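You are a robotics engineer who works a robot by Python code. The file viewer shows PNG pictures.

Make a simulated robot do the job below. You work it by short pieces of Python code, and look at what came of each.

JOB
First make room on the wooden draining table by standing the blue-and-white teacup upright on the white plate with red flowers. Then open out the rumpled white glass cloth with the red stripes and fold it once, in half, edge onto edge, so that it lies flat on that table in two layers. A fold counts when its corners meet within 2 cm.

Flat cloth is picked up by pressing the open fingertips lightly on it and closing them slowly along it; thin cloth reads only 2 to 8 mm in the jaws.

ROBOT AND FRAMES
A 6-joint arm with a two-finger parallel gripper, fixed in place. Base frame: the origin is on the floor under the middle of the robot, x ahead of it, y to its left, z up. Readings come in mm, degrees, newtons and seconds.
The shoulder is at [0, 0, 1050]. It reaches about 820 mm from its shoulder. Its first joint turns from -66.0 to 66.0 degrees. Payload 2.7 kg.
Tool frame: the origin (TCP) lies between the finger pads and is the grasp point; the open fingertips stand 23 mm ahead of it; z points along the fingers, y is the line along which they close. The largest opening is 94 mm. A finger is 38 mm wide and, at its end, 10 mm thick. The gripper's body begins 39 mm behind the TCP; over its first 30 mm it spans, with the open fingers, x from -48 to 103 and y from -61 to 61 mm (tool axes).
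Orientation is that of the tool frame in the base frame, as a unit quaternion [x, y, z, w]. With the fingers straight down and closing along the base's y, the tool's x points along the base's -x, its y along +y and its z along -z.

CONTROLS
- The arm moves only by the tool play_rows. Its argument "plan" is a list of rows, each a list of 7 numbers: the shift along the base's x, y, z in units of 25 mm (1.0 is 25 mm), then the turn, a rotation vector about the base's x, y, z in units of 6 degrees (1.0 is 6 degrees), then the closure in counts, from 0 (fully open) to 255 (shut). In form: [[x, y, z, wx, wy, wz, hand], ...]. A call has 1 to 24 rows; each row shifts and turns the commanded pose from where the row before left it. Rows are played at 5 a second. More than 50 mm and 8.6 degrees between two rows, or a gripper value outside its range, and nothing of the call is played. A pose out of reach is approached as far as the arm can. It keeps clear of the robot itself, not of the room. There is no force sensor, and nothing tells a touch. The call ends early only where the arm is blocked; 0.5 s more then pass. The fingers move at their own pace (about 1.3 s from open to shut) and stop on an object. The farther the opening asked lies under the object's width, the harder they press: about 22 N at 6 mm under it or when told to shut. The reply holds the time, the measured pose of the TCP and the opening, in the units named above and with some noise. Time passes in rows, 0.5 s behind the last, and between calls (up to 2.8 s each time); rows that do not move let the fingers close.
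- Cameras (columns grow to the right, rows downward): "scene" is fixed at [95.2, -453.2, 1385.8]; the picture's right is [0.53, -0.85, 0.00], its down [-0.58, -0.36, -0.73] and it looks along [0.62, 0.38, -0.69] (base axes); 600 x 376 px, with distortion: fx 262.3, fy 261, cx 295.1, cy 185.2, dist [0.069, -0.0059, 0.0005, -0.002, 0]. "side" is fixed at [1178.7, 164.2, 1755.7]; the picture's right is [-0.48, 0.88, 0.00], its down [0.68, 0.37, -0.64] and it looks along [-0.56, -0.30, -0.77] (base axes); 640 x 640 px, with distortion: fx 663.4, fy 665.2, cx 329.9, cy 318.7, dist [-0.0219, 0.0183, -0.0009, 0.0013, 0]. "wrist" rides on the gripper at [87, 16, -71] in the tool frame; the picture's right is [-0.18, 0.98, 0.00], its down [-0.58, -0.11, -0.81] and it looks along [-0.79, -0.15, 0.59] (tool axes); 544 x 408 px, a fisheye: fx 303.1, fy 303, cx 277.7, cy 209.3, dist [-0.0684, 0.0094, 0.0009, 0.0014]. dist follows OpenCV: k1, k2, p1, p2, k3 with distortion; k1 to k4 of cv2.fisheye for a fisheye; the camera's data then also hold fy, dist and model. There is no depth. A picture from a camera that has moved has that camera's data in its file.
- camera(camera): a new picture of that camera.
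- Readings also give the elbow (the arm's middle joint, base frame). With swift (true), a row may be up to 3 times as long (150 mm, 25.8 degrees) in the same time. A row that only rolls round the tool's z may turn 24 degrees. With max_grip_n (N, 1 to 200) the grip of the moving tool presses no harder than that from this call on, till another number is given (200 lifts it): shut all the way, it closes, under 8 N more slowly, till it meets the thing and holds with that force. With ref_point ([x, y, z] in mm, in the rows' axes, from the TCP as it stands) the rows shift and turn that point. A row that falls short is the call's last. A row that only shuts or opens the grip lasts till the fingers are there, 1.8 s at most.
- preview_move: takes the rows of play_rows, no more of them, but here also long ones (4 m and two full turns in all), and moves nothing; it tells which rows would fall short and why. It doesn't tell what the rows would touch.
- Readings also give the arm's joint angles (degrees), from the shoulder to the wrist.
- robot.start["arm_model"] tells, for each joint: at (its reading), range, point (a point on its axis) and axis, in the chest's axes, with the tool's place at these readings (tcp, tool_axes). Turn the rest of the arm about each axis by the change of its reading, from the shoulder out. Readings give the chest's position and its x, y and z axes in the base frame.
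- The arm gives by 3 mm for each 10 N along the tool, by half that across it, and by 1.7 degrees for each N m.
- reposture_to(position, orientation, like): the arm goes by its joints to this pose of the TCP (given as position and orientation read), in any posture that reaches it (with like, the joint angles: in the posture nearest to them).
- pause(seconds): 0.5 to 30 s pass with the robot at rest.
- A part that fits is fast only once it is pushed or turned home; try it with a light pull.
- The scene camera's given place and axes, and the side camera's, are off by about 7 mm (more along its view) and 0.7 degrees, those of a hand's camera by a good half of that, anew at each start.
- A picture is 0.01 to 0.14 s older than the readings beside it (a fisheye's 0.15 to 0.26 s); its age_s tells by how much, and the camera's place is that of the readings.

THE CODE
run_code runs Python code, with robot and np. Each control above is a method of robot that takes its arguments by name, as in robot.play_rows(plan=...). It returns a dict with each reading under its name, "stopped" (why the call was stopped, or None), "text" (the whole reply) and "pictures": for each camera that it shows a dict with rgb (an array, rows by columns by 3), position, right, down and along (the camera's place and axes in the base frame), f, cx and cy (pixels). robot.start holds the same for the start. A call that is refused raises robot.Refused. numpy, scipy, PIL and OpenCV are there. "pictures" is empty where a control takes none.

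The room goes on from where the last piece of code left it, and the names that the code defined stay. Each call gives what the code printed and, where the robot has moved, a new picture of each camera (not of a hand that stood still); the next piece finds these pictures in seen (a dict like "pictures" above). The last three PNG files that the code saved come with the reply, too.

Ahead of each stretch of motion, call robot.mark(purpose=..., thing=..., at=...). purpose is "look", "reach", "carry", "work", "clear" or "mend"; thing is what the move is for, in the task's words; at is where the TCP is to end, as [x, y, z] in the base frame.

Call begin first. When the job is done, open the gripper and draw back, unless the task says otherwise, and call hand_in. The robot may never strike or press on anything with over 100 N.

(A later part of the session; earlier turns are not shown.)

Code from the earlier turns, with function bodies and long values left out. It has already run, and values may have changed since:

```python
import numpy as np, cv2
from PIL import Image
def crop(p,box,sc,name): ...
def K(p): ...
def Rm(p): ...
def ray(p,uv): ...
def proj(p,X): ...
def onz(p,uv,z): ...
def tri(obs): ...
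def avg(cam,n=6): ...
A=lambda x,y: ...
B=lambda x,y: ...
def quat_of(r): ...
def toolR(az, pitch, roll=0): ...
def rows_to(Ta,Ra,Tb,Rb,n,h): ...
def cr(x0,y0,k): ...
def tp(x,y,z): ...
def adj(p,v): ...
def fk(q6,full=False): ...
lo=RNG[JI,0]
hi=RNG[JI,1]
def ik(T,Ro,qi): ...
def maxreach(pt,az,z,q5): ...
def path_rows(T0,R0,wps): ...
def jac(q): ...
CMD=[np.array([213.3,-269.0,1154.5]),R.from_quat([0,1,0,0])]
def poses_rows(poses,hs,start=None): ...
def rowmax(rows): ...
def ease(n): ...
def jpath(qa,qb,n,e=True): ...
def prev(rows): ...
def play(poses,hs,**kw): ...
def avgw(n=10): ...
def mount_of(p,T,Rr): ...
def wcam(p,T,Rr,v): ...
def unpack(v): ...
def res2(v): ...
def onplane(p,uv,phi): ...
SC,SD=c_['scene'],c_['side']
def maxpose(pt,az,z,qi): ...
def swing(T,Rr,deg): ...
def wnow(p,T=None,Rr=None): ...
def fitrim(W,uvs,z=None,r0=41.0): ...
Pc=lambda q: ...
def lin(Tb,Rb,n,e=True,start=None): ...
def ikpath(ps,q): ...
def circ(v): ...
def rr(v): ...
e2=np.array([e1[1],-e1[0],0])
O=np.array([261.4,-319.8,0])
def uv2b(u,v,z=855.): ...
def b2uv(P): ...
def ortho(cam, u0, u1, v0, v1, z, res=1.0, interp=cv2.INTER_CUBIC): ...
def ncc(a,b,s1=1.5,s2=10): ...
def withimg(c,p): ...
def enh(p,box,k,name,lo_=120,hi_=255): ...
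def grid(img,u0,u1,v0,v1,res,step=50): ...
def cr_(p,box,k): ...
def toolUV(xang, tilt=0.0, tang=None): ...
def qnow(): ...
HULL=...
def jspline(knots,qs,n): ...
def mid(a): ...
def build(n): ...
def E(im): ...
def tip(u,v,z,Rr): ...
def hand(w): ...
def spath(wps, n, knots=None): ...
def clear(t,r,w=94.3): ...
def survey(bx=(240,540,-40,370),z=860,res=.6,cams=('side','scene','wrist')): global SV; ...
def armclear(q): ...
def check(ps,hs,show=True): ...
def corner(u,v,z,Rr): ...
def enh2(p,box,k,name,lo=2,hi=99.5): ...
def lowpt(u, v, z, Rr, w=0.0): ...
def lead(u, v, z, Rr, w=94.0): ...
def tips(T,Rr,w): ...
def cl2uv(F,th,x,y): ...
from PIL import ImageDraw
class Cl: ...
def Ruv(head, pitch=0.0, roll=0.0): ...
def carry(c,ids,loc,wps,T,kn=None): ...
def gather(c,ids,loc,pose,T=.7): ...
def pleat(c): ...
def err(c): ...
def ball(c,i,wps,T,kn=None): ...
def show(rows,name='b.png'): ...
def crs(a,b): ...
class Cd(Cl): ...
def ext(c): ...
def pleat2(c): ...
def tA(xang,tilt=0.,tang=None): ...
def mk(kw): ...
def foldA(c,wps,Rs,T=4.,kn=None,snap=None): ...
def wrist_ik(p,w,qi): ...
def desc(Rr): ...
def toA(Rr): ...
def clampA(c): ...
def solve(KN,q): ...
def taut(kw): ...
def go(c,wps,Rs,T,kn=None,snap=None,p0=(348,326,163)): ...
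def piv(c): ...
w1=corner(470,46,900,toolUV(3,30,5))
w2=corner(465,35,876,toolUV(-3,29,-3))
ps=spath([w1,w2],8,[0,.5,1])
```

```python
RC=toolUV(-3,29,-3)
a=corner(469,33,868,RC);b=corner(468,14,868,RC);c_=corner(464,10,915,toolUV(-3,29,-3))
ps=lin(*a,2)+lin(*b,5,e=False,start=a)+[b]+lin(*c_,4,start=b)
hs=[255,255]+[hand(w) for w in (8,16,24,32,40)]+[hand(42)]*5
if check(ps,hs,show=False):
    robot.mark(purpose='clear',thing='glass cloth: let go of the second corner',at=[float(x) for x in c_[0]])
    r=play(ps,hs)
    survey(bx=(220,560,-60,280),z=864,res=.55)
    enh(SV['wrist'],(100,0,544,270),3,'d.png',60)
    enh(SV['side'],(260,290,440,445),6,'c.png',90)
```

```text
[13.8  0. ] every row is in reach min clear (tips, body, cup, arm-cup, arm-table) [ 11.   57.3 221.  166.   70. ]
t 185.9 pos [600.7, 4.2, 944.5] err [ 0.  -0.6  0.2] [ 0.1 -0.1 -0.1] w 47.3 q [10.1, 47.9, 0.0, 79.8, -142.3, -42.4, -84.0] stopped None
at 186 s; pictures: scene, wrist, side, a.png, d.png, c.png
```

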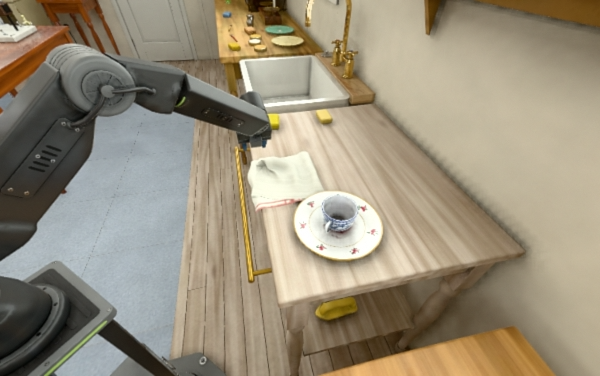

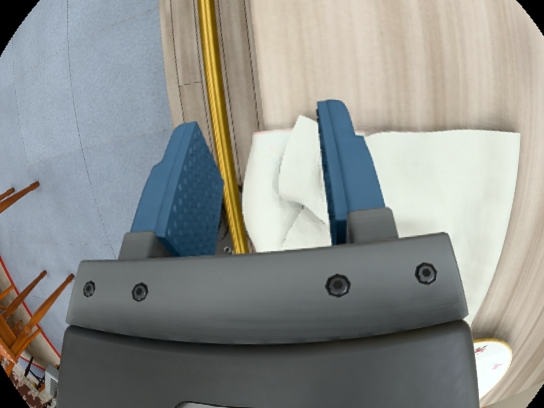

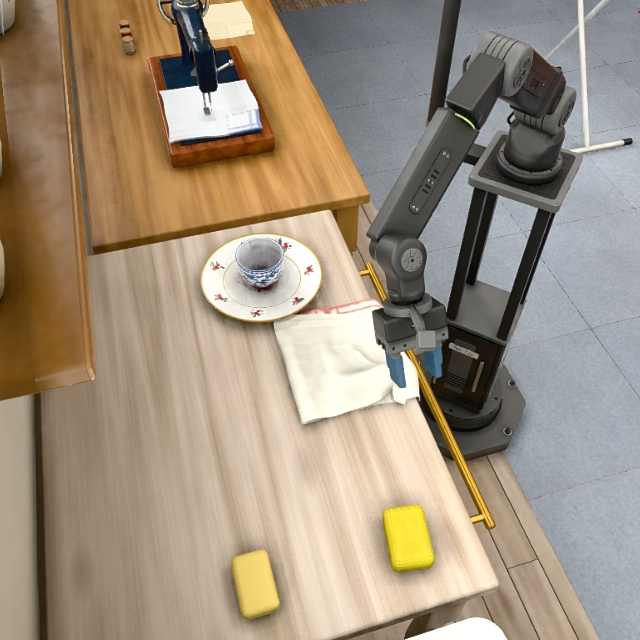

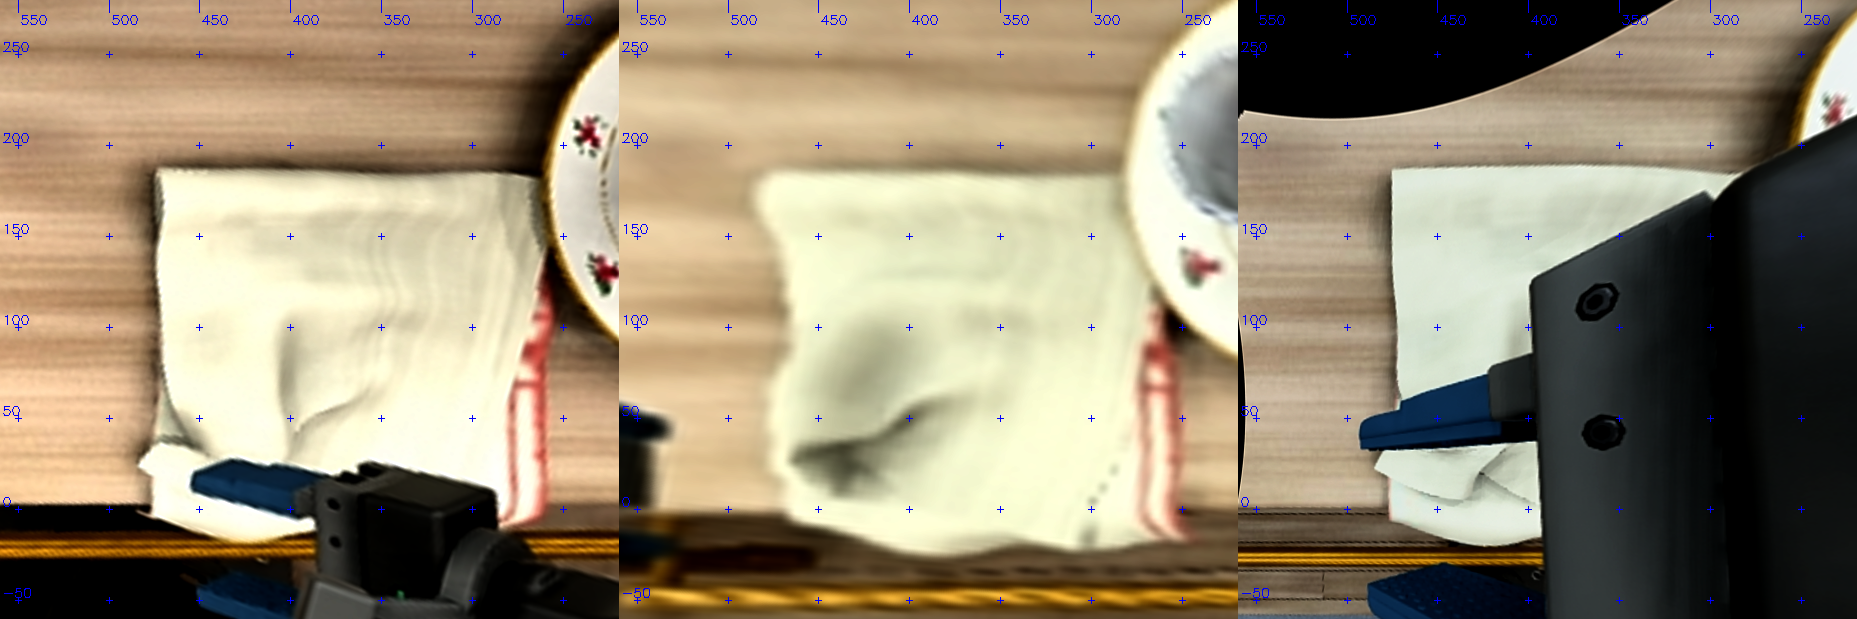

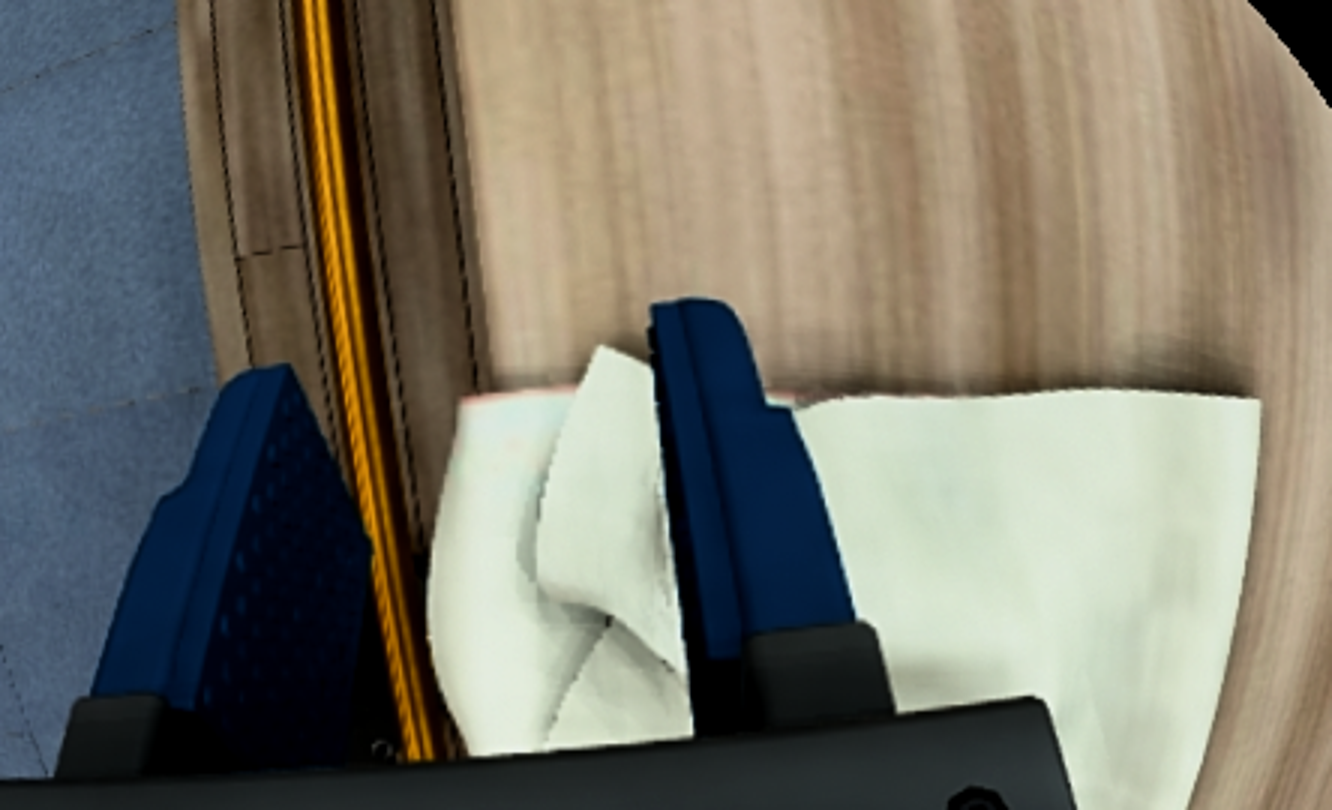

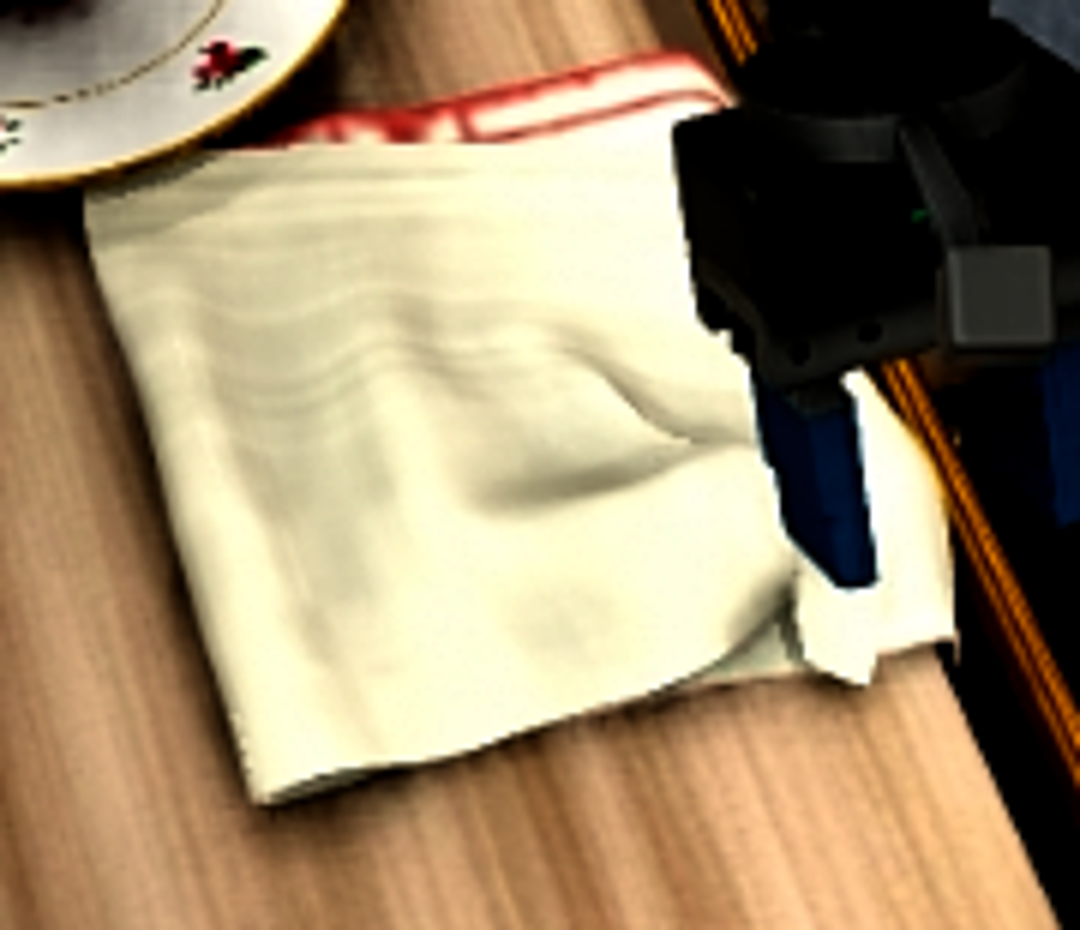

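```python
SVB=dict(SV);qN,e=ik(*CMD,np.array([10.1,47.9,79.8,-142.3,-42.4,-84.]))
for p,Rr in [((370,-45,885),toolUV(180,70,90)),((370,-45,885),toolUV(165,70,75)),((320,-8,862),toolUV(180,70,90)),((320,-8,862),toolUV(180,60,90)),((420,20,880),toolUV(180,65,90)),((275,-8,870),toolUV(165,65,75))]:
    T,_=tip(*p,Rr);q,e=ik(T,Rr,np.array([10,40,115,30,-40,-120.]));print(p,q,round(e,1),round(np.linalg.det(jac(q)),2),clear(T,Rr,30),armclear(q),np.round(b2uv(fk(q,True)[2][4])))
enh2(SV['wrist'],(230,100,350,260),7,'d.png',25)
```

```text
(370, -45, 885) [ -17.9   47.   107.1   74.3  -60.4 -116.6] 0.0 -4.45 (4.5, -10.0, 244) (299, 20) [ 370. -228.  952.]
(370, -45, 885) [ -16.    44.6  116.5   53.2  -57.7 -106. ] 0.0 -3.62 (4.5, -10.0, 236) (282, 20) [ 323. -222.  952.]
(320, -8, 862) [ -10.3   49.7  110.8   63.2  -60.  -108.5] 0.0 -4.07 (-18.5, -33.0, 184) (241, -3) [ 320. -191.  929.]
(320, -8, 862) [  -7.7   44.8  110.4   68.9  -47.7 -116.8] 0.0 -3.54 (-16.7, -18.6, 181) (234, 14) [ 320. -177.  959.]
(420, 20, 880) [ -12.    52.3   88.7   81.3  -50.3 -133.4] 0.0 -4.84 (0.3, -7.9, 231) (277, 24) [ 420. -157.  962.]
(275, -8, 870) [ -1.6  42.5 126.8  35.  -56.1 -96.7] 0.0 -2.83 (-9.7, -17.9, 155) (207, 14) [ 229. -179.  952.]
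at 186 s; pictures: d.png
```

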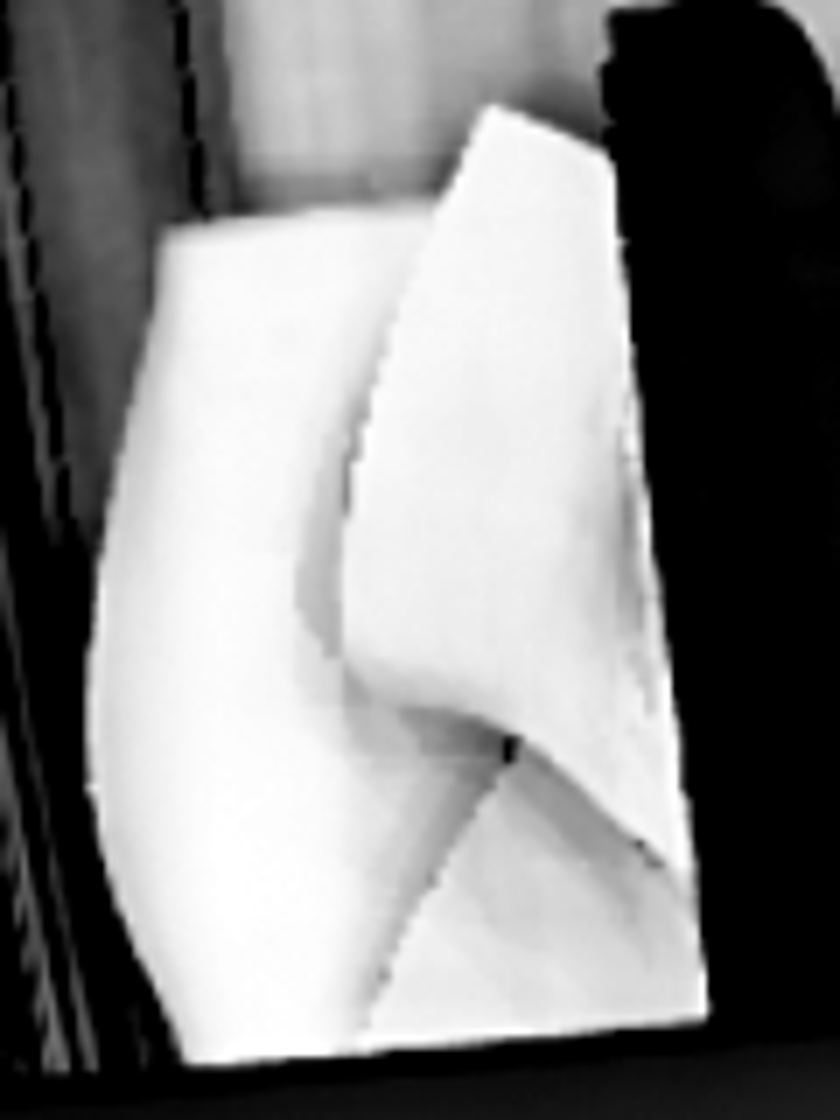

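```python
def edgeclear(T,Rr,w):
    # least distance of fingers and body to the table block and to the rail
    P=[]
    for sy in(-1,1):
        for z_,t_ in((23,10),(5,13),(-15,16),(-39,18)):
            P+=[[x,sy*(w/2+d),z_] for x in(-19,0,19) for d in(0,t_)]
    P=b2uv(T+Rr.apply(np.vstack([P,HULL[4:]])));n=48
    dt=np.hypot(np.maximum(1-P[:,1],0),np.maximum(P[:,2]-857,0));dr=np.hypot(P[:,1]+50,P[:,2]-783)-8
    return round(dt[:n].min()),round(dt[n:].min()),round(dr.min())
RF=toolUV(175,68,85);G=tip(340,-42,880,RF);qG,e=ik(*G,np.array([-12,46,112,60,-58,-110.]))
qm,e=wrist_ik((420,-25,918),np.array([-45,-42,-92.]),qN)
qs=jspline([0,.5,1],[qN,qm,qG],24);ps=[fk(q) for q in qs];hs=[hand(42)]*8+[hand(32)]*16
ok=check(ps,hs,show=False);print([edgeclear(*p,40) for p in ps[1::2]])
if ok:
    robot.mark(purpose='reach',thing='glass cloth: the top layer at its red-side corner',at=[float(x) for x in G[0]])
    r=play(ps,hs)
    survey(bx=(220,560,-60,280),z=864,res=.55)
    enh(SV['wrist'],(60,0,484,270),3.2,'d.png',60)
    enh(SV['side'],(260,280,440,445),6,'c.png',90)
```

```text
[21.8  8.1] every row is in reach min clear (tips, body, cup, arm-cup, arm-table) [ -1.1 -12.2 116.  186.   18. ]
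[(49, 87, 124), (49, 68, 110), (56, 57, 102), (53, 59, 98), (46, 57, 96), (40, 52, 100), (39, 48, 101), (39, 42, 98), (36, 37, 93), (29, 48, 86), (20, 70, 75), (49, 118, 61)]
t 191.3 pos [455.0, -35.7, 888.7] err [-1.2  0.5  0.1] [-0.   0.1 -0.4] w 31.7 q [-15.1, 44.4, 0.0, 115.5, 64.4, -57.9, -109.5] stopped None
at 191 s; pictures: scene, wrist, side, a.png, d.png, c.png
```

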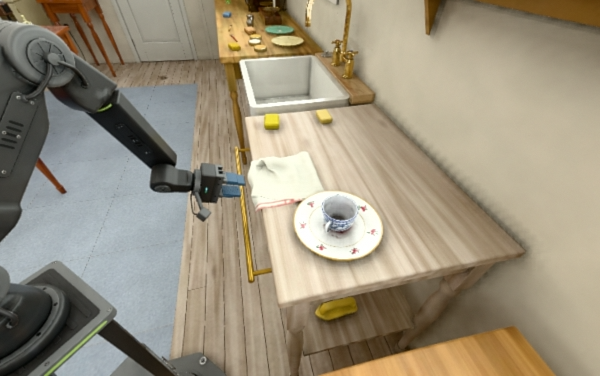

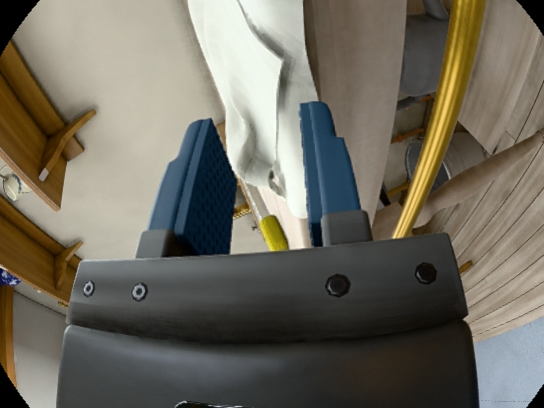

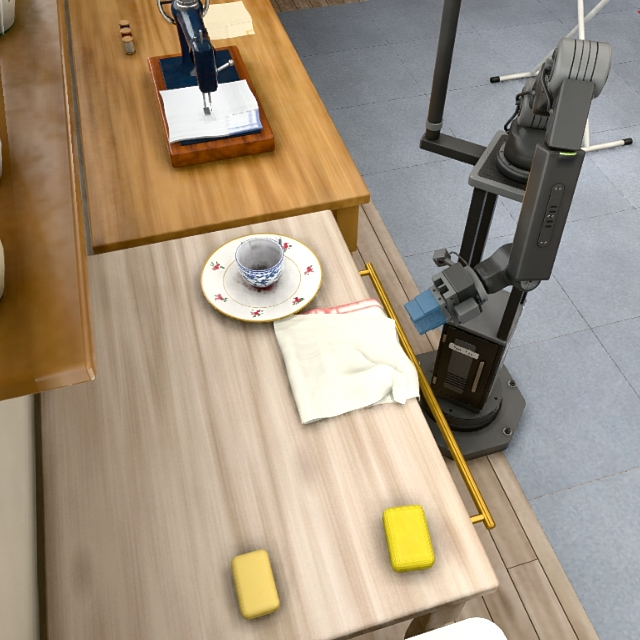

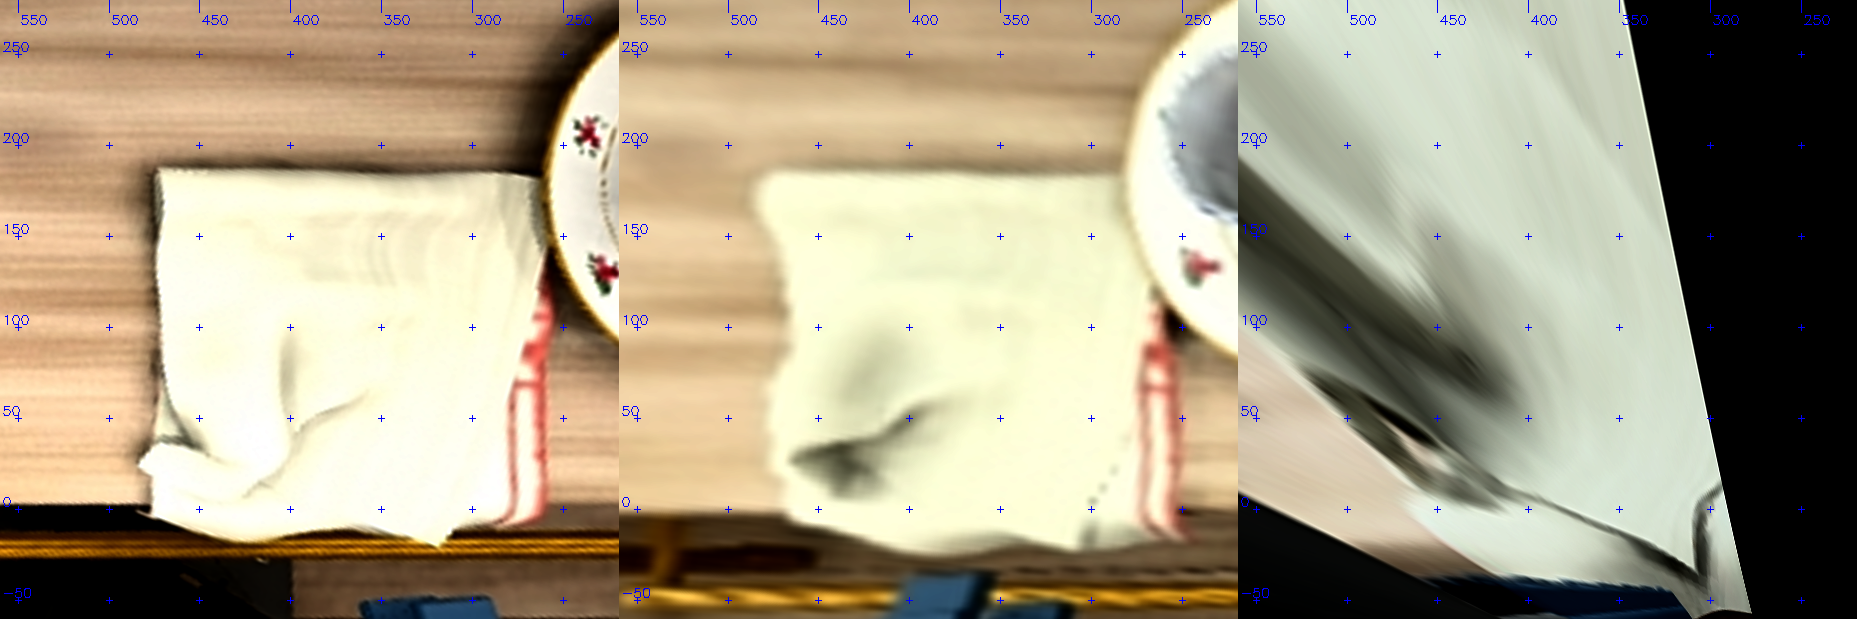

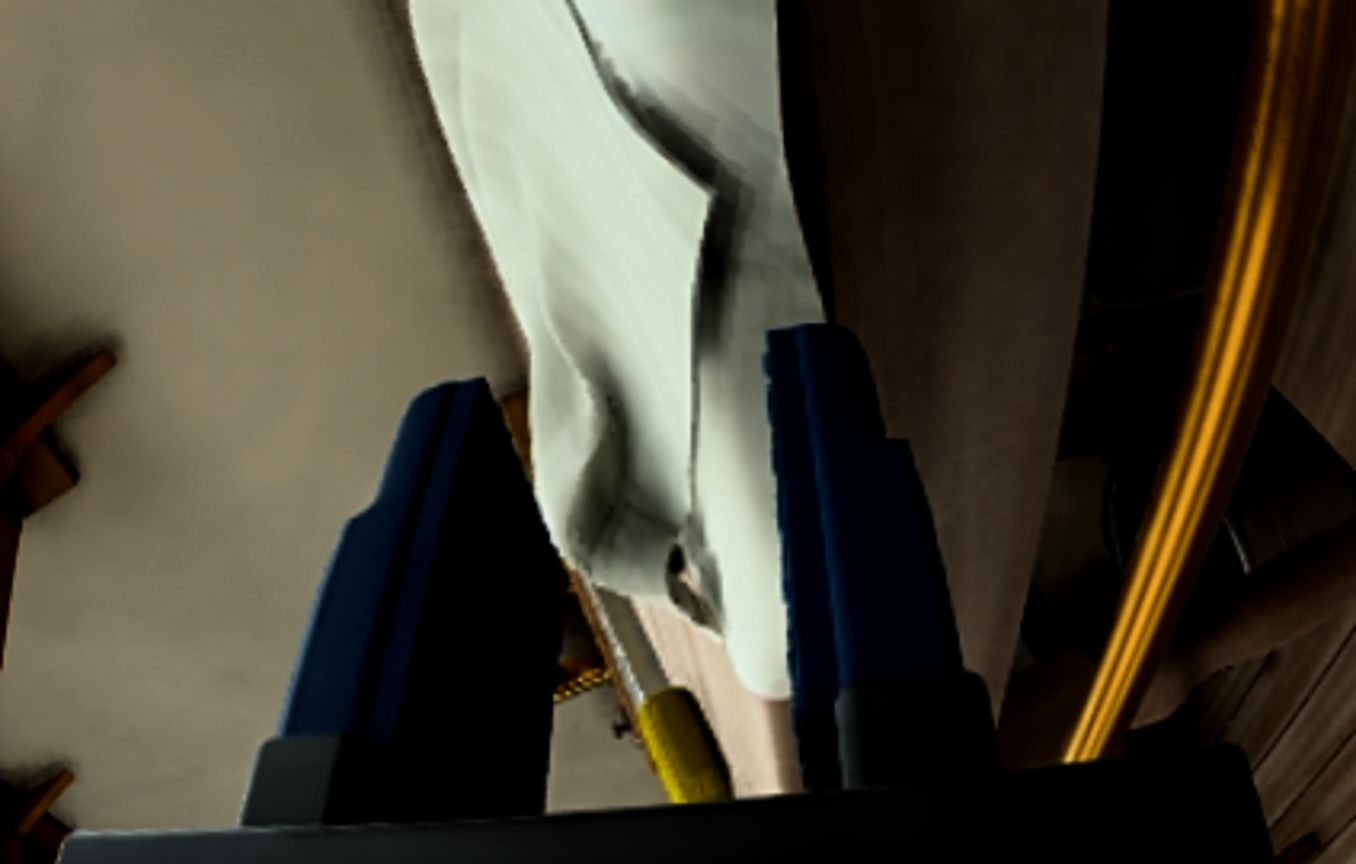

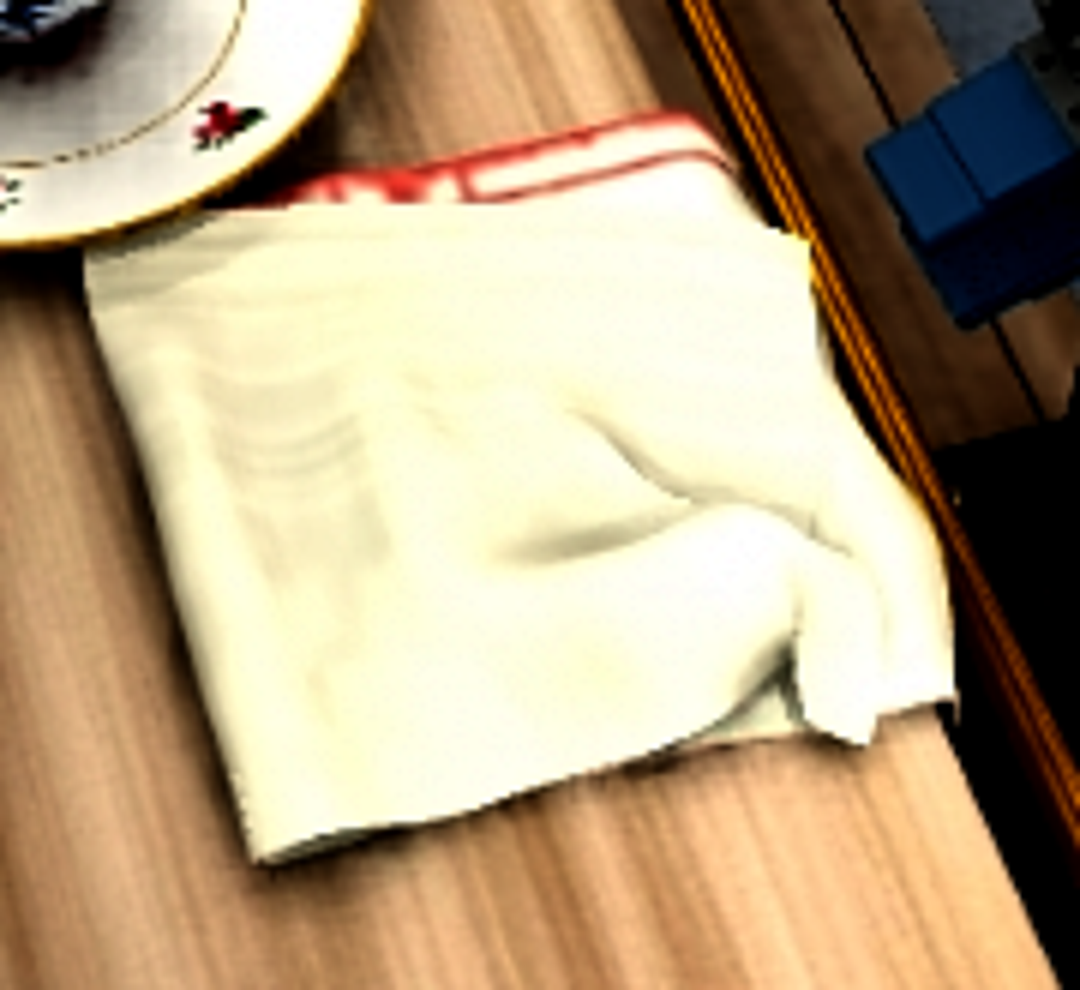

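```python
SW={'wrist':wnow(avgw(16)[0]),'side':withimg(SD,avg('side',16)),'scene':withimg(SC,avg('scene',16))}
cw=cr(60,0,3.2);cs=cr(260,280,6)
X,res=tri([(SW['wrist'],cw(712,192)),(SW['side'],cs(811,238))]);print('A',b2uv(X),res)
W=SW['wrist'];print('cam',b2uv(W['position']))
def onv(cam,px,v):
    d=ray(cam,px)[0];p=cam['position'];t=(v-(p-O)@e2)/(d@e2);return np.round(b2uv(p+d*t),1)
for px in[(777,20),(782,140),(800,230),(825,315)]:
    print(px,[onv(W,cw(*px),v).tolist() for v in(-4,-10,-16)])
for px in[(640,130),(600,70),(570,5),(700,250),(692,350),(693,480)]:
    print('top edge',px,[onv(W,cw(*px),v).tolist() for v in(-12,-4,4,12)])
im=Image.fromarray(np.clip((W['rgb'].astype(float)-30)*1.2,0,255).astype(np.uint8)).crop((200,0,400,230)).resize((1000,1150),Image.BICUBIC);dr=ImageDraw.Draw(im)
for v,z,col in((1,857,'red'),(1,827,'yellow')):
    p=proj(W,np.array([uv2b(u,v,z) for u in range(250,700,10)]));dr.line([((x-200+.5)*5,(y+.5)*5) for x,y in p],fill=col,width=1)
im.save('b.png')
```

```text
A [315.  -23.1 860.1] [array([0.4, 0.5]), array([-0.1, -0.1])]
cam [ 253.3 -125.6  895.5]
(777, 20) [[299.8, -4.0, 839.8], [297.5, -10.0, 842.5], [295.2, -16.0, 845.3]]
(782, 140) [[320.5, -4.0, 841.3], [317.1, -10.0, 844.0], [313.8, -16.0, 846.7]]
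(800, 230) [[338.2, -4.0, 840.0], [334.0, -10.0, 842.7], [329.8, -16.0, 845.5]]
(825, 315) [[357.5, -4.0, 836.8], [352.4, -10.0, 839.7], [347.3, -16.0, 842.6]]
top edge (640, 130) [[308.1, -12.0, 864.7], [312.0, -4.0, 862.5], [315.8, 4.0, 860.3], [319.7, 12.0, 858.2]]
top edge (600, 70) [[297.5, -12.0, 868.0], [300.6, -4.0, 866.1], [303.7, 4.0, 864.2], [306.8, 12.0, 862.2]]
top edge (570, 5) [[287.1, -12.0, 869.8], [289.5, -4.0, 867.9], [291.9, 4.0, 866.1], [294.3, 12.0, 864.3]]
top edge (700, 250) [[330.5, -12.0, 859.7], [336.0, -4.0, 857.1], [341.4, 4.0, 854.6], [346.8, 12.0, 852.1]]
top edge (692, 350) [[348.3, -12.0, 863.8], [355.0, -4.0, 861.5], [361.7, 4.0, 859.3], [368.4, 12.0, 857.1]]
top edge (693, 480) [[376.5, -12.0, 868.1], [385.1, -4.0, 866.2], [393.8, 4.0, 864.3], [402.5, 12.0, 862.4]]
at 191 s; pictures: b.png
```

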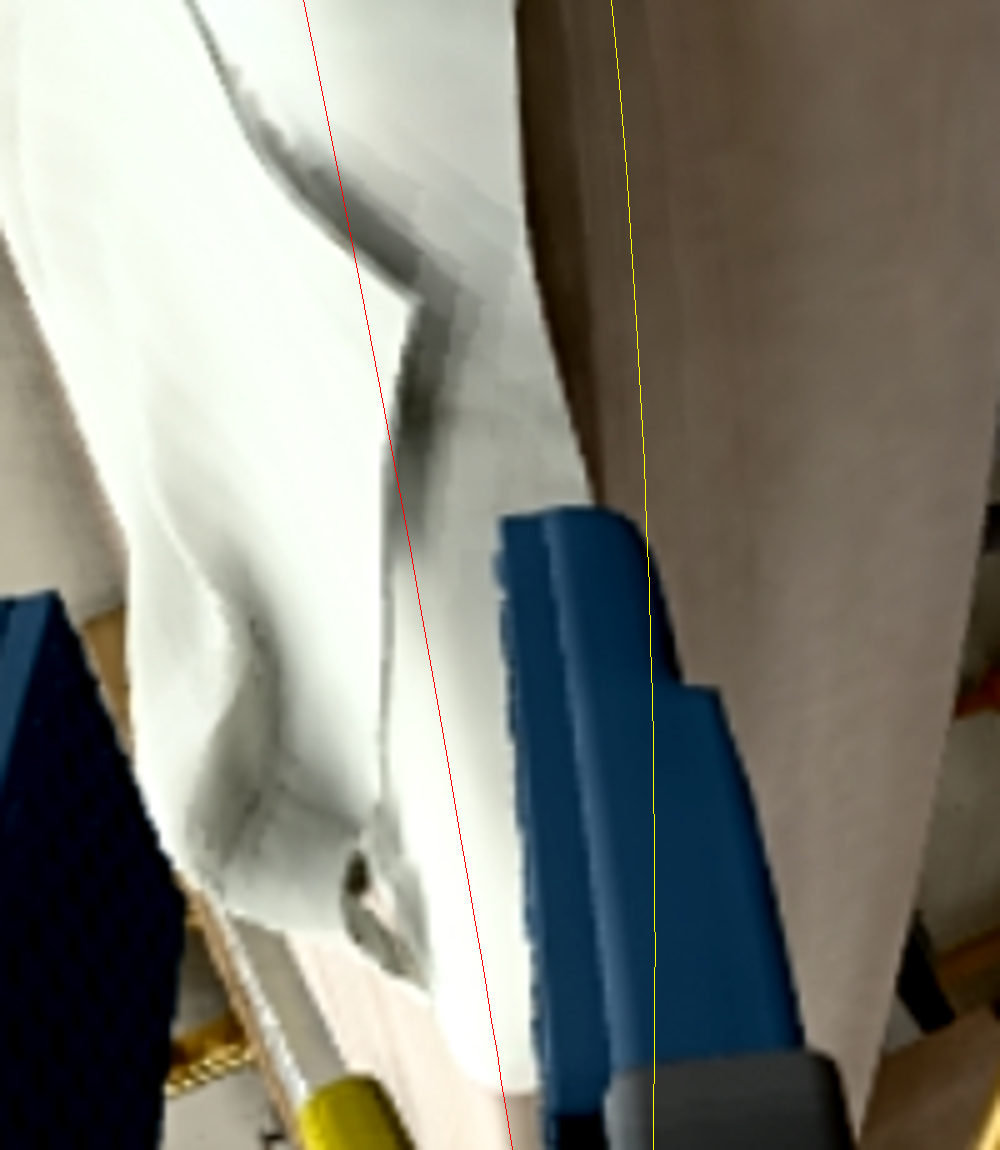

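```python
survey(bx=(230,530,-80,260),z=860,res=.55)
Image.fromarray(SV['wrist']['rgb']).resize((1088,816),Image.LANCZOS).save('b.png')
im=np.hstack([np.array(Image.fromarray(SV['side']['rgb']).resize((800,800),Image.LANCZOS)),np.array(Image.fromarray(SV['scene']['rgb']).resize((1277,800),Image.LANCZOS))])
Image.fromarray(im).save('c.png')
print(tips(*CMD,32),qnow(),lo,hi)
```

```text
[[359. -38. 895.]
 [322. -34. 895.]
 [360. -34. 904.]
 [322. -31. 904.]
 [358. -50. 865.]
 [321. -46. 865.]
 [358. -53. 856.]
 [320. -50. 856.]] [ -15.1   44.4  115.5   64.4  -57.9 -109.5] [ -64.  -84.    2. -164. -115. -172.] [ 64. 118. 147. 164. 115. 172.]
at 191 s; pictures: a.png, b.png
```

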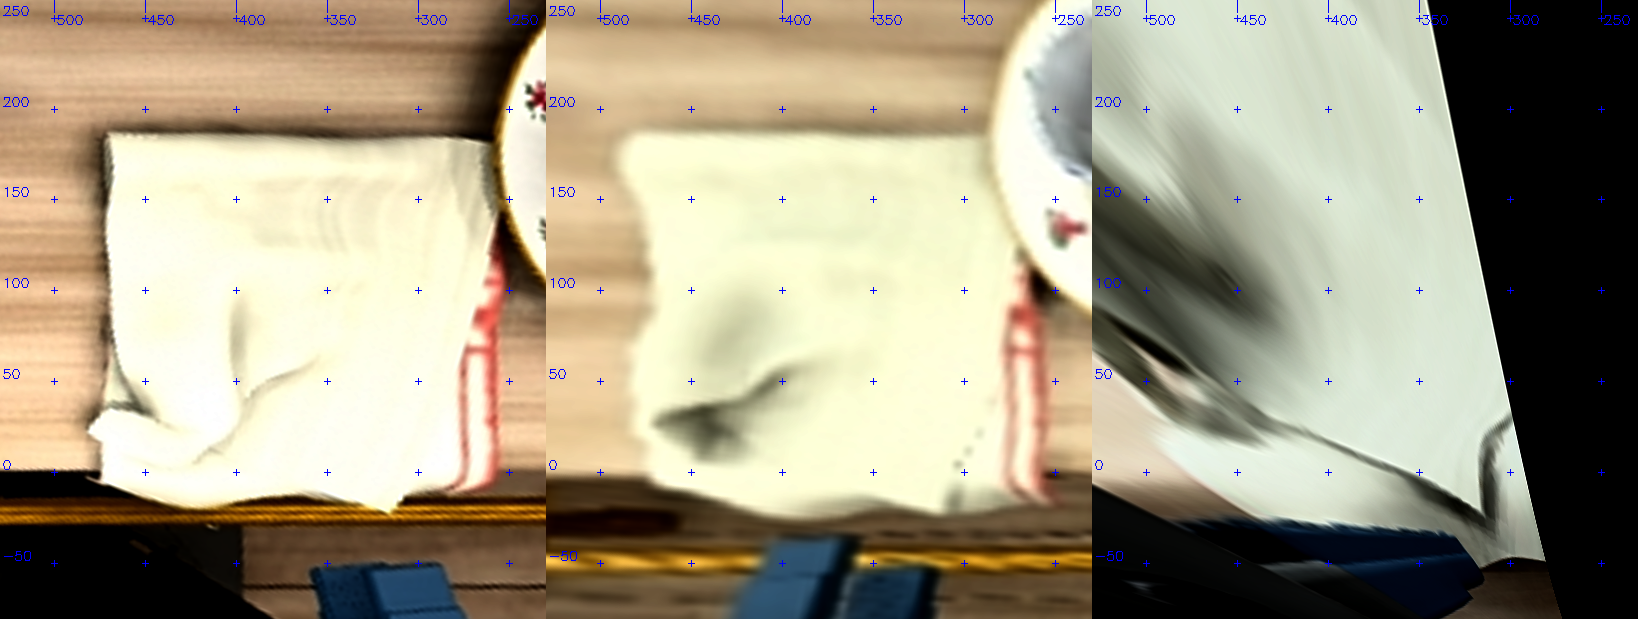

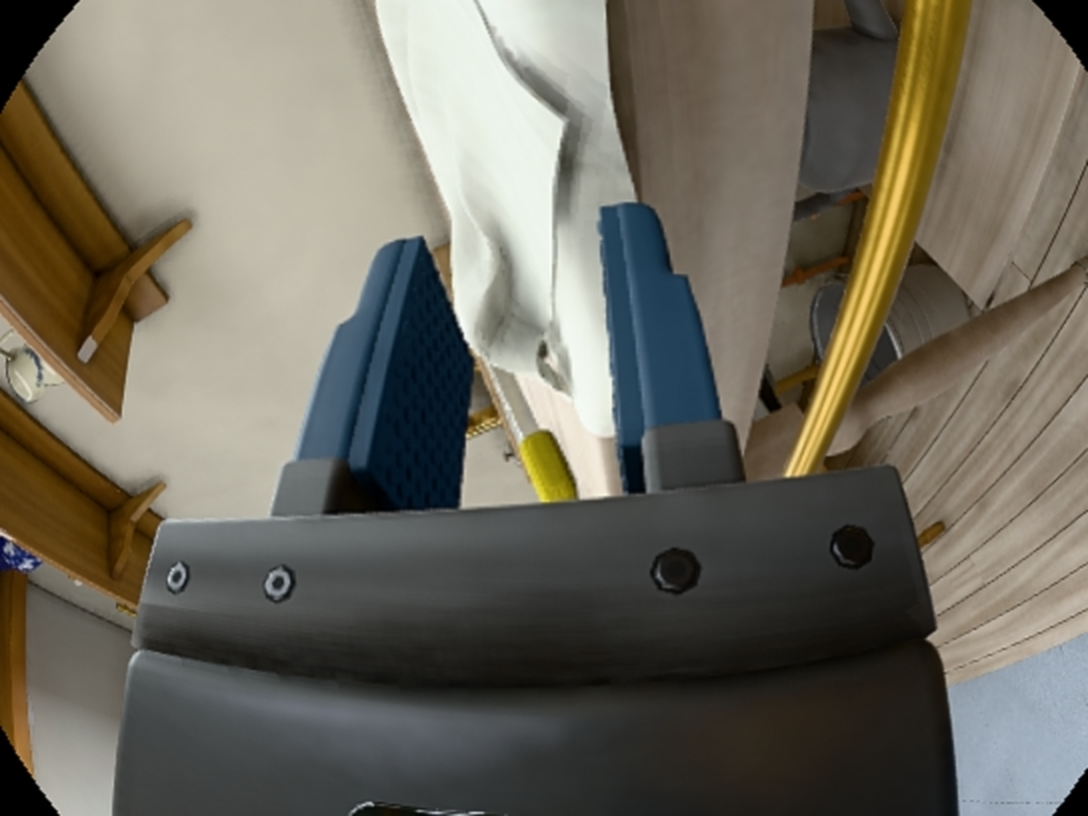

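```python
def lowtip(u,v,z,Rr,w):
    sy=np.sign(-Rr.apply([0,1,0])[2])
    return uv2b(u,v,z)-Rr.apply([0,sy*w/2,23]),Rr
Wc=SV['wrist']
enh(Wc,(220,0,340,130),8,'a.png',60)
print(proj(Wc,uv2b(315,-23,860)))
RA=toolUV(180,70,90)
ps=spath([lowtip(328,-37,852,toolUV(178,69,88),26),lowtip(324,-22,850.5,RA,23),lowtip(323,-7,852.5,RA,22)],8,[0,.35,.62,1])
ws=[28,25,22,22,22,22,22,22]
print(check(ps,[hand(w) for w in ws]))
for (t,r),w in zip(ps,ws): print(edgeclear(t,r,w),tips(t,r,w)[4:].tolist())
for hd,tl,z in((72,70,940),(72,70,860),(80,70,900),(72,60,940)):
    t,r=tip(272,-5,z,toolUV(hd+90,tl,hd));print(ik(t,r,qnow()),clear(t,r,2),edgeclear(t,r,2))
```

```text
[[282.7  60. ]]
[335.7 -39.  872.5] [ -14.4   46.   114.7   64.   -58.6 -108.6] 0.0 -3.77 (-6.8, -20.1, 217, 272, 10)
[331.5 -35.4 866.8] [ -13.9   47.4  114.1   64.1  -59.4 -107.9] 0.0 -3.84 (-11.1, -26.3, 212, 268, 4)
[327.4 -31.5 863.7] [ -13.3   48.2  113.5   64.3  -60.  -107.6] 0.0 -3.89 (-12.9, -30.0, 208, 263, 0)
[325.  -24.7 862. ] [ -12.6   49.1  112.3   64.6  -60.6 -107.9] 0.0 -3.99 (-14.7, -32.6, 201, 258, -3)
[324.  -17.8 861.3] [ -11.8   49.7  111.3   64.6  -60.6 -108.3] 0.0 -4.07 (-15.4, -33.7, 195, 252, -4)
[323.3 -12.4 861.4] [ -11.    49.8  110.7   64.   -60.2 -108.6] 0.0 -4.09 (-15.4, -33.6, 190, 247, -4)
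[322.9  -7.5 861.8] [ -10.4   49.9  110.2   63.6  -59.8 -108.9] 0.0 -4.11 (-15.0, -33.2, 186, 242, -3)
[323.   -3.2 862.8] [  -9.9   49.9  109.8   63.3  -59.4 -109.3] 0.0 -4.13 (-13.9, -32.2, 183, 239, -2)
[9.1 1.3] every row is in reach min clear (tips, body, cup, arm-cup, arm-table) [-15.4 -33.7 183.  239.   -4. ]
True
(44, 114, 59) [[354.0, -45.0, 860.0], [316.0, -43.0, 860.0], [354.0, -49.0, 850.0], [316.0, -47.0, 850.0]]
(38, 109, 55) [[350.0, -41.0, 855.0], [312.0, -39.0, 855.0], [350.0, -45.0, 846.0], [312.0, -43.0, 846.0]]
(33, 103, 54) [[346.0, -36.0, 853.0], [308.0, -35.0, 853.0], [346.0, -40.0, 844.0], [308.0, -38.0, 844.0]]
(27, 96, 54) [[344.0, -29.0, 852.0], [306.0, -28.0, 852.0], [344.0, -32.0, 842.0], [306.0, -32.0, 842.0]]
(21, 89, 54) [[343.0, -22.0, 851.0], [305.0, -22.0, 851.0], [343.0, -25.0, 842.0], [305.0, -25.0, 842.0]]
(17, 84, 50) [[342.0, -16.0, 851.0], [304.0, -16.0, 851.0], [342.0, -20.0, 842.0], [304.0, -20.0, 842.0]]
(12, 80, 47) [[342.0, -11.0, 851.0], [304.0, -11.0, 851.0], [342.0, -15.0, 842.0], [304.0, -15.0, 842.0]]
(8, 76, 45) [[342.0, -7.0, 852.0], [304.0, -7.0, 852.0], [342.0, -10.0, 843.0], [304.0, -10.0, 843.0]]
(array([ -0.1,  30.7, 131.6,  31.8, -54.6, -99.8]), np.float64(2.3697379821308916e-13)) (72.7, 45.0, 156) (73, 86, 113)
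(array([ -0.4,  47.6, 127.7,  28.4, -65.8, -92.4]), np.float64(3.2716617896439806e-13)) (-7.3, -35.0, 155) (2, 53, 37)
(array([  -3.2,   39.7,  126.3,   42.6,  -59.3, -100.1]), np.float64(1.7735881401625634e-12)) (32.7, 5.0, 157) (33, 80, 76)
(array([   1.6,   25.6,  128.7,   37.3,  -37.9, -107.7]), np.float64(3.541064624003153e-13)) (73.5, 59.4, 155) (74, 98, 128)
at 191 s; pictures: scene, wrist, side, a.png
```

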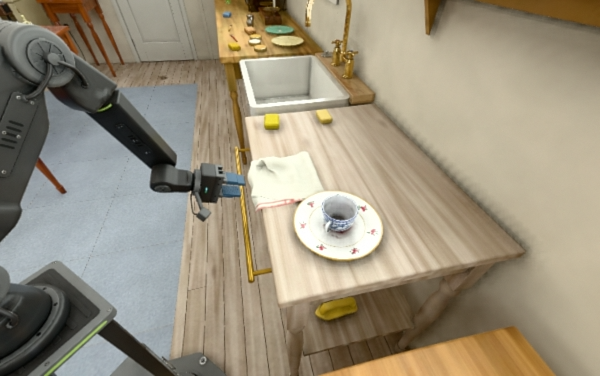

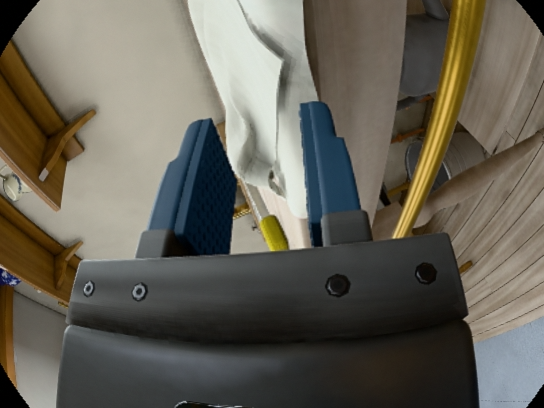

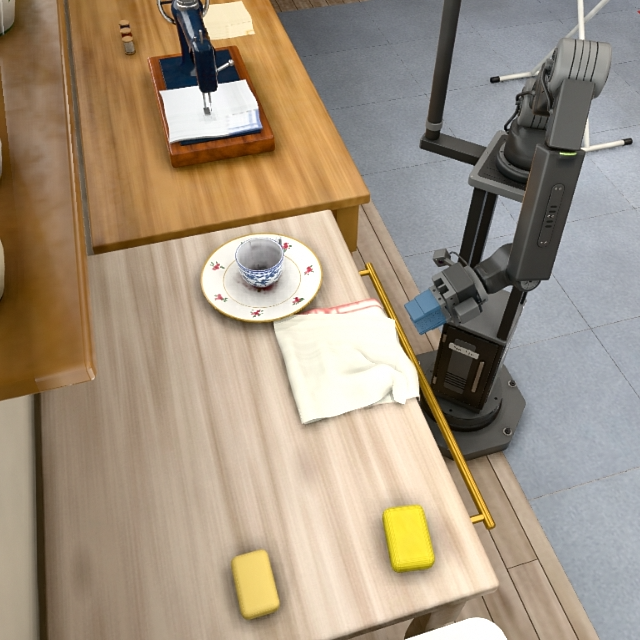

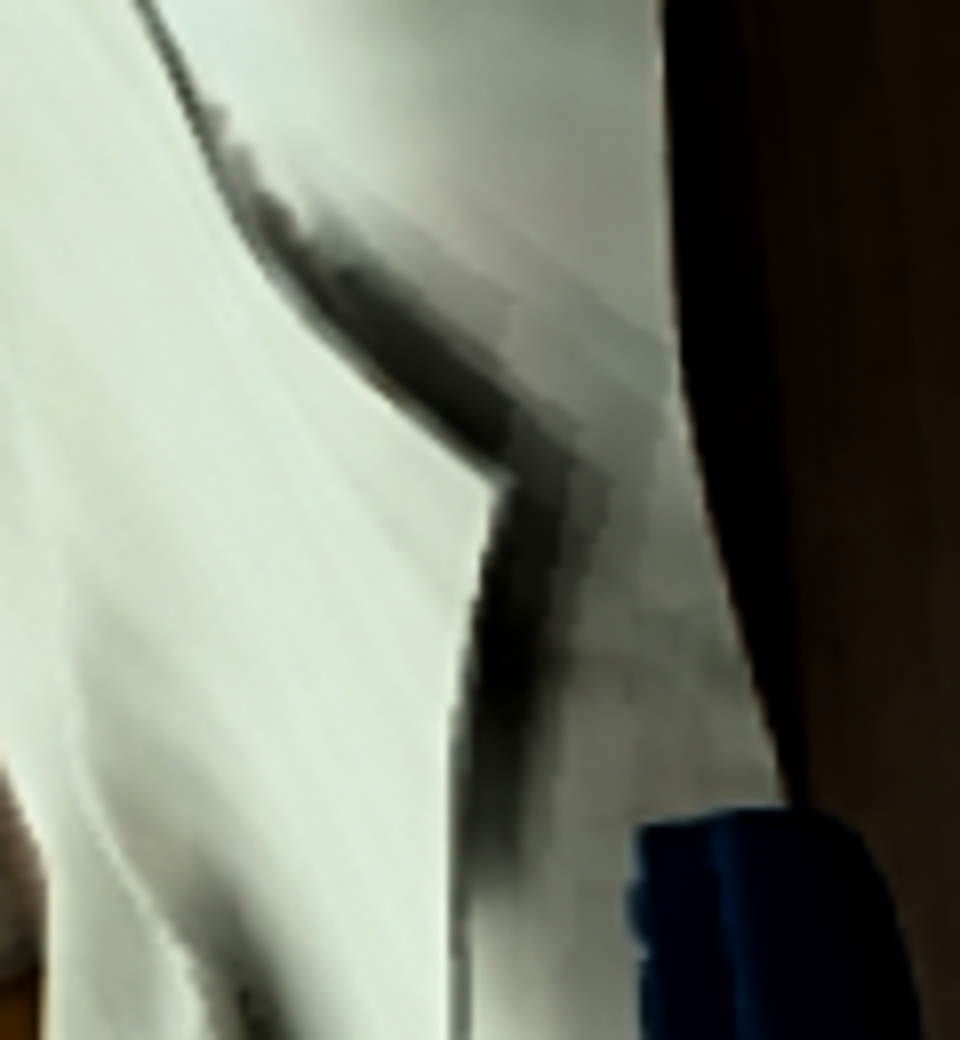

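```python
robot.mark(purpose='reach',thing="glass cloth: top layer's red-side corner",at=np.round(ps[-1][0],0).tolist())
r=play(ps,[hand(w) for w in ws])
W1=wnow(avgw(8)[0]);enh(W1,(200,50,380,230),6,'a.png',20)
```

```text
t 193.2 pos [471.8, -73.7, 871.3] err [-0.8  0.4  0.6] [0.2 0.1 0.4] w 21.9 q [-9.9, 49.7, 0.0, 110.1, 63.0, -59.4, -109.2] stopped None
at 193 s; pictures: scene, wrist, side, a.png
```

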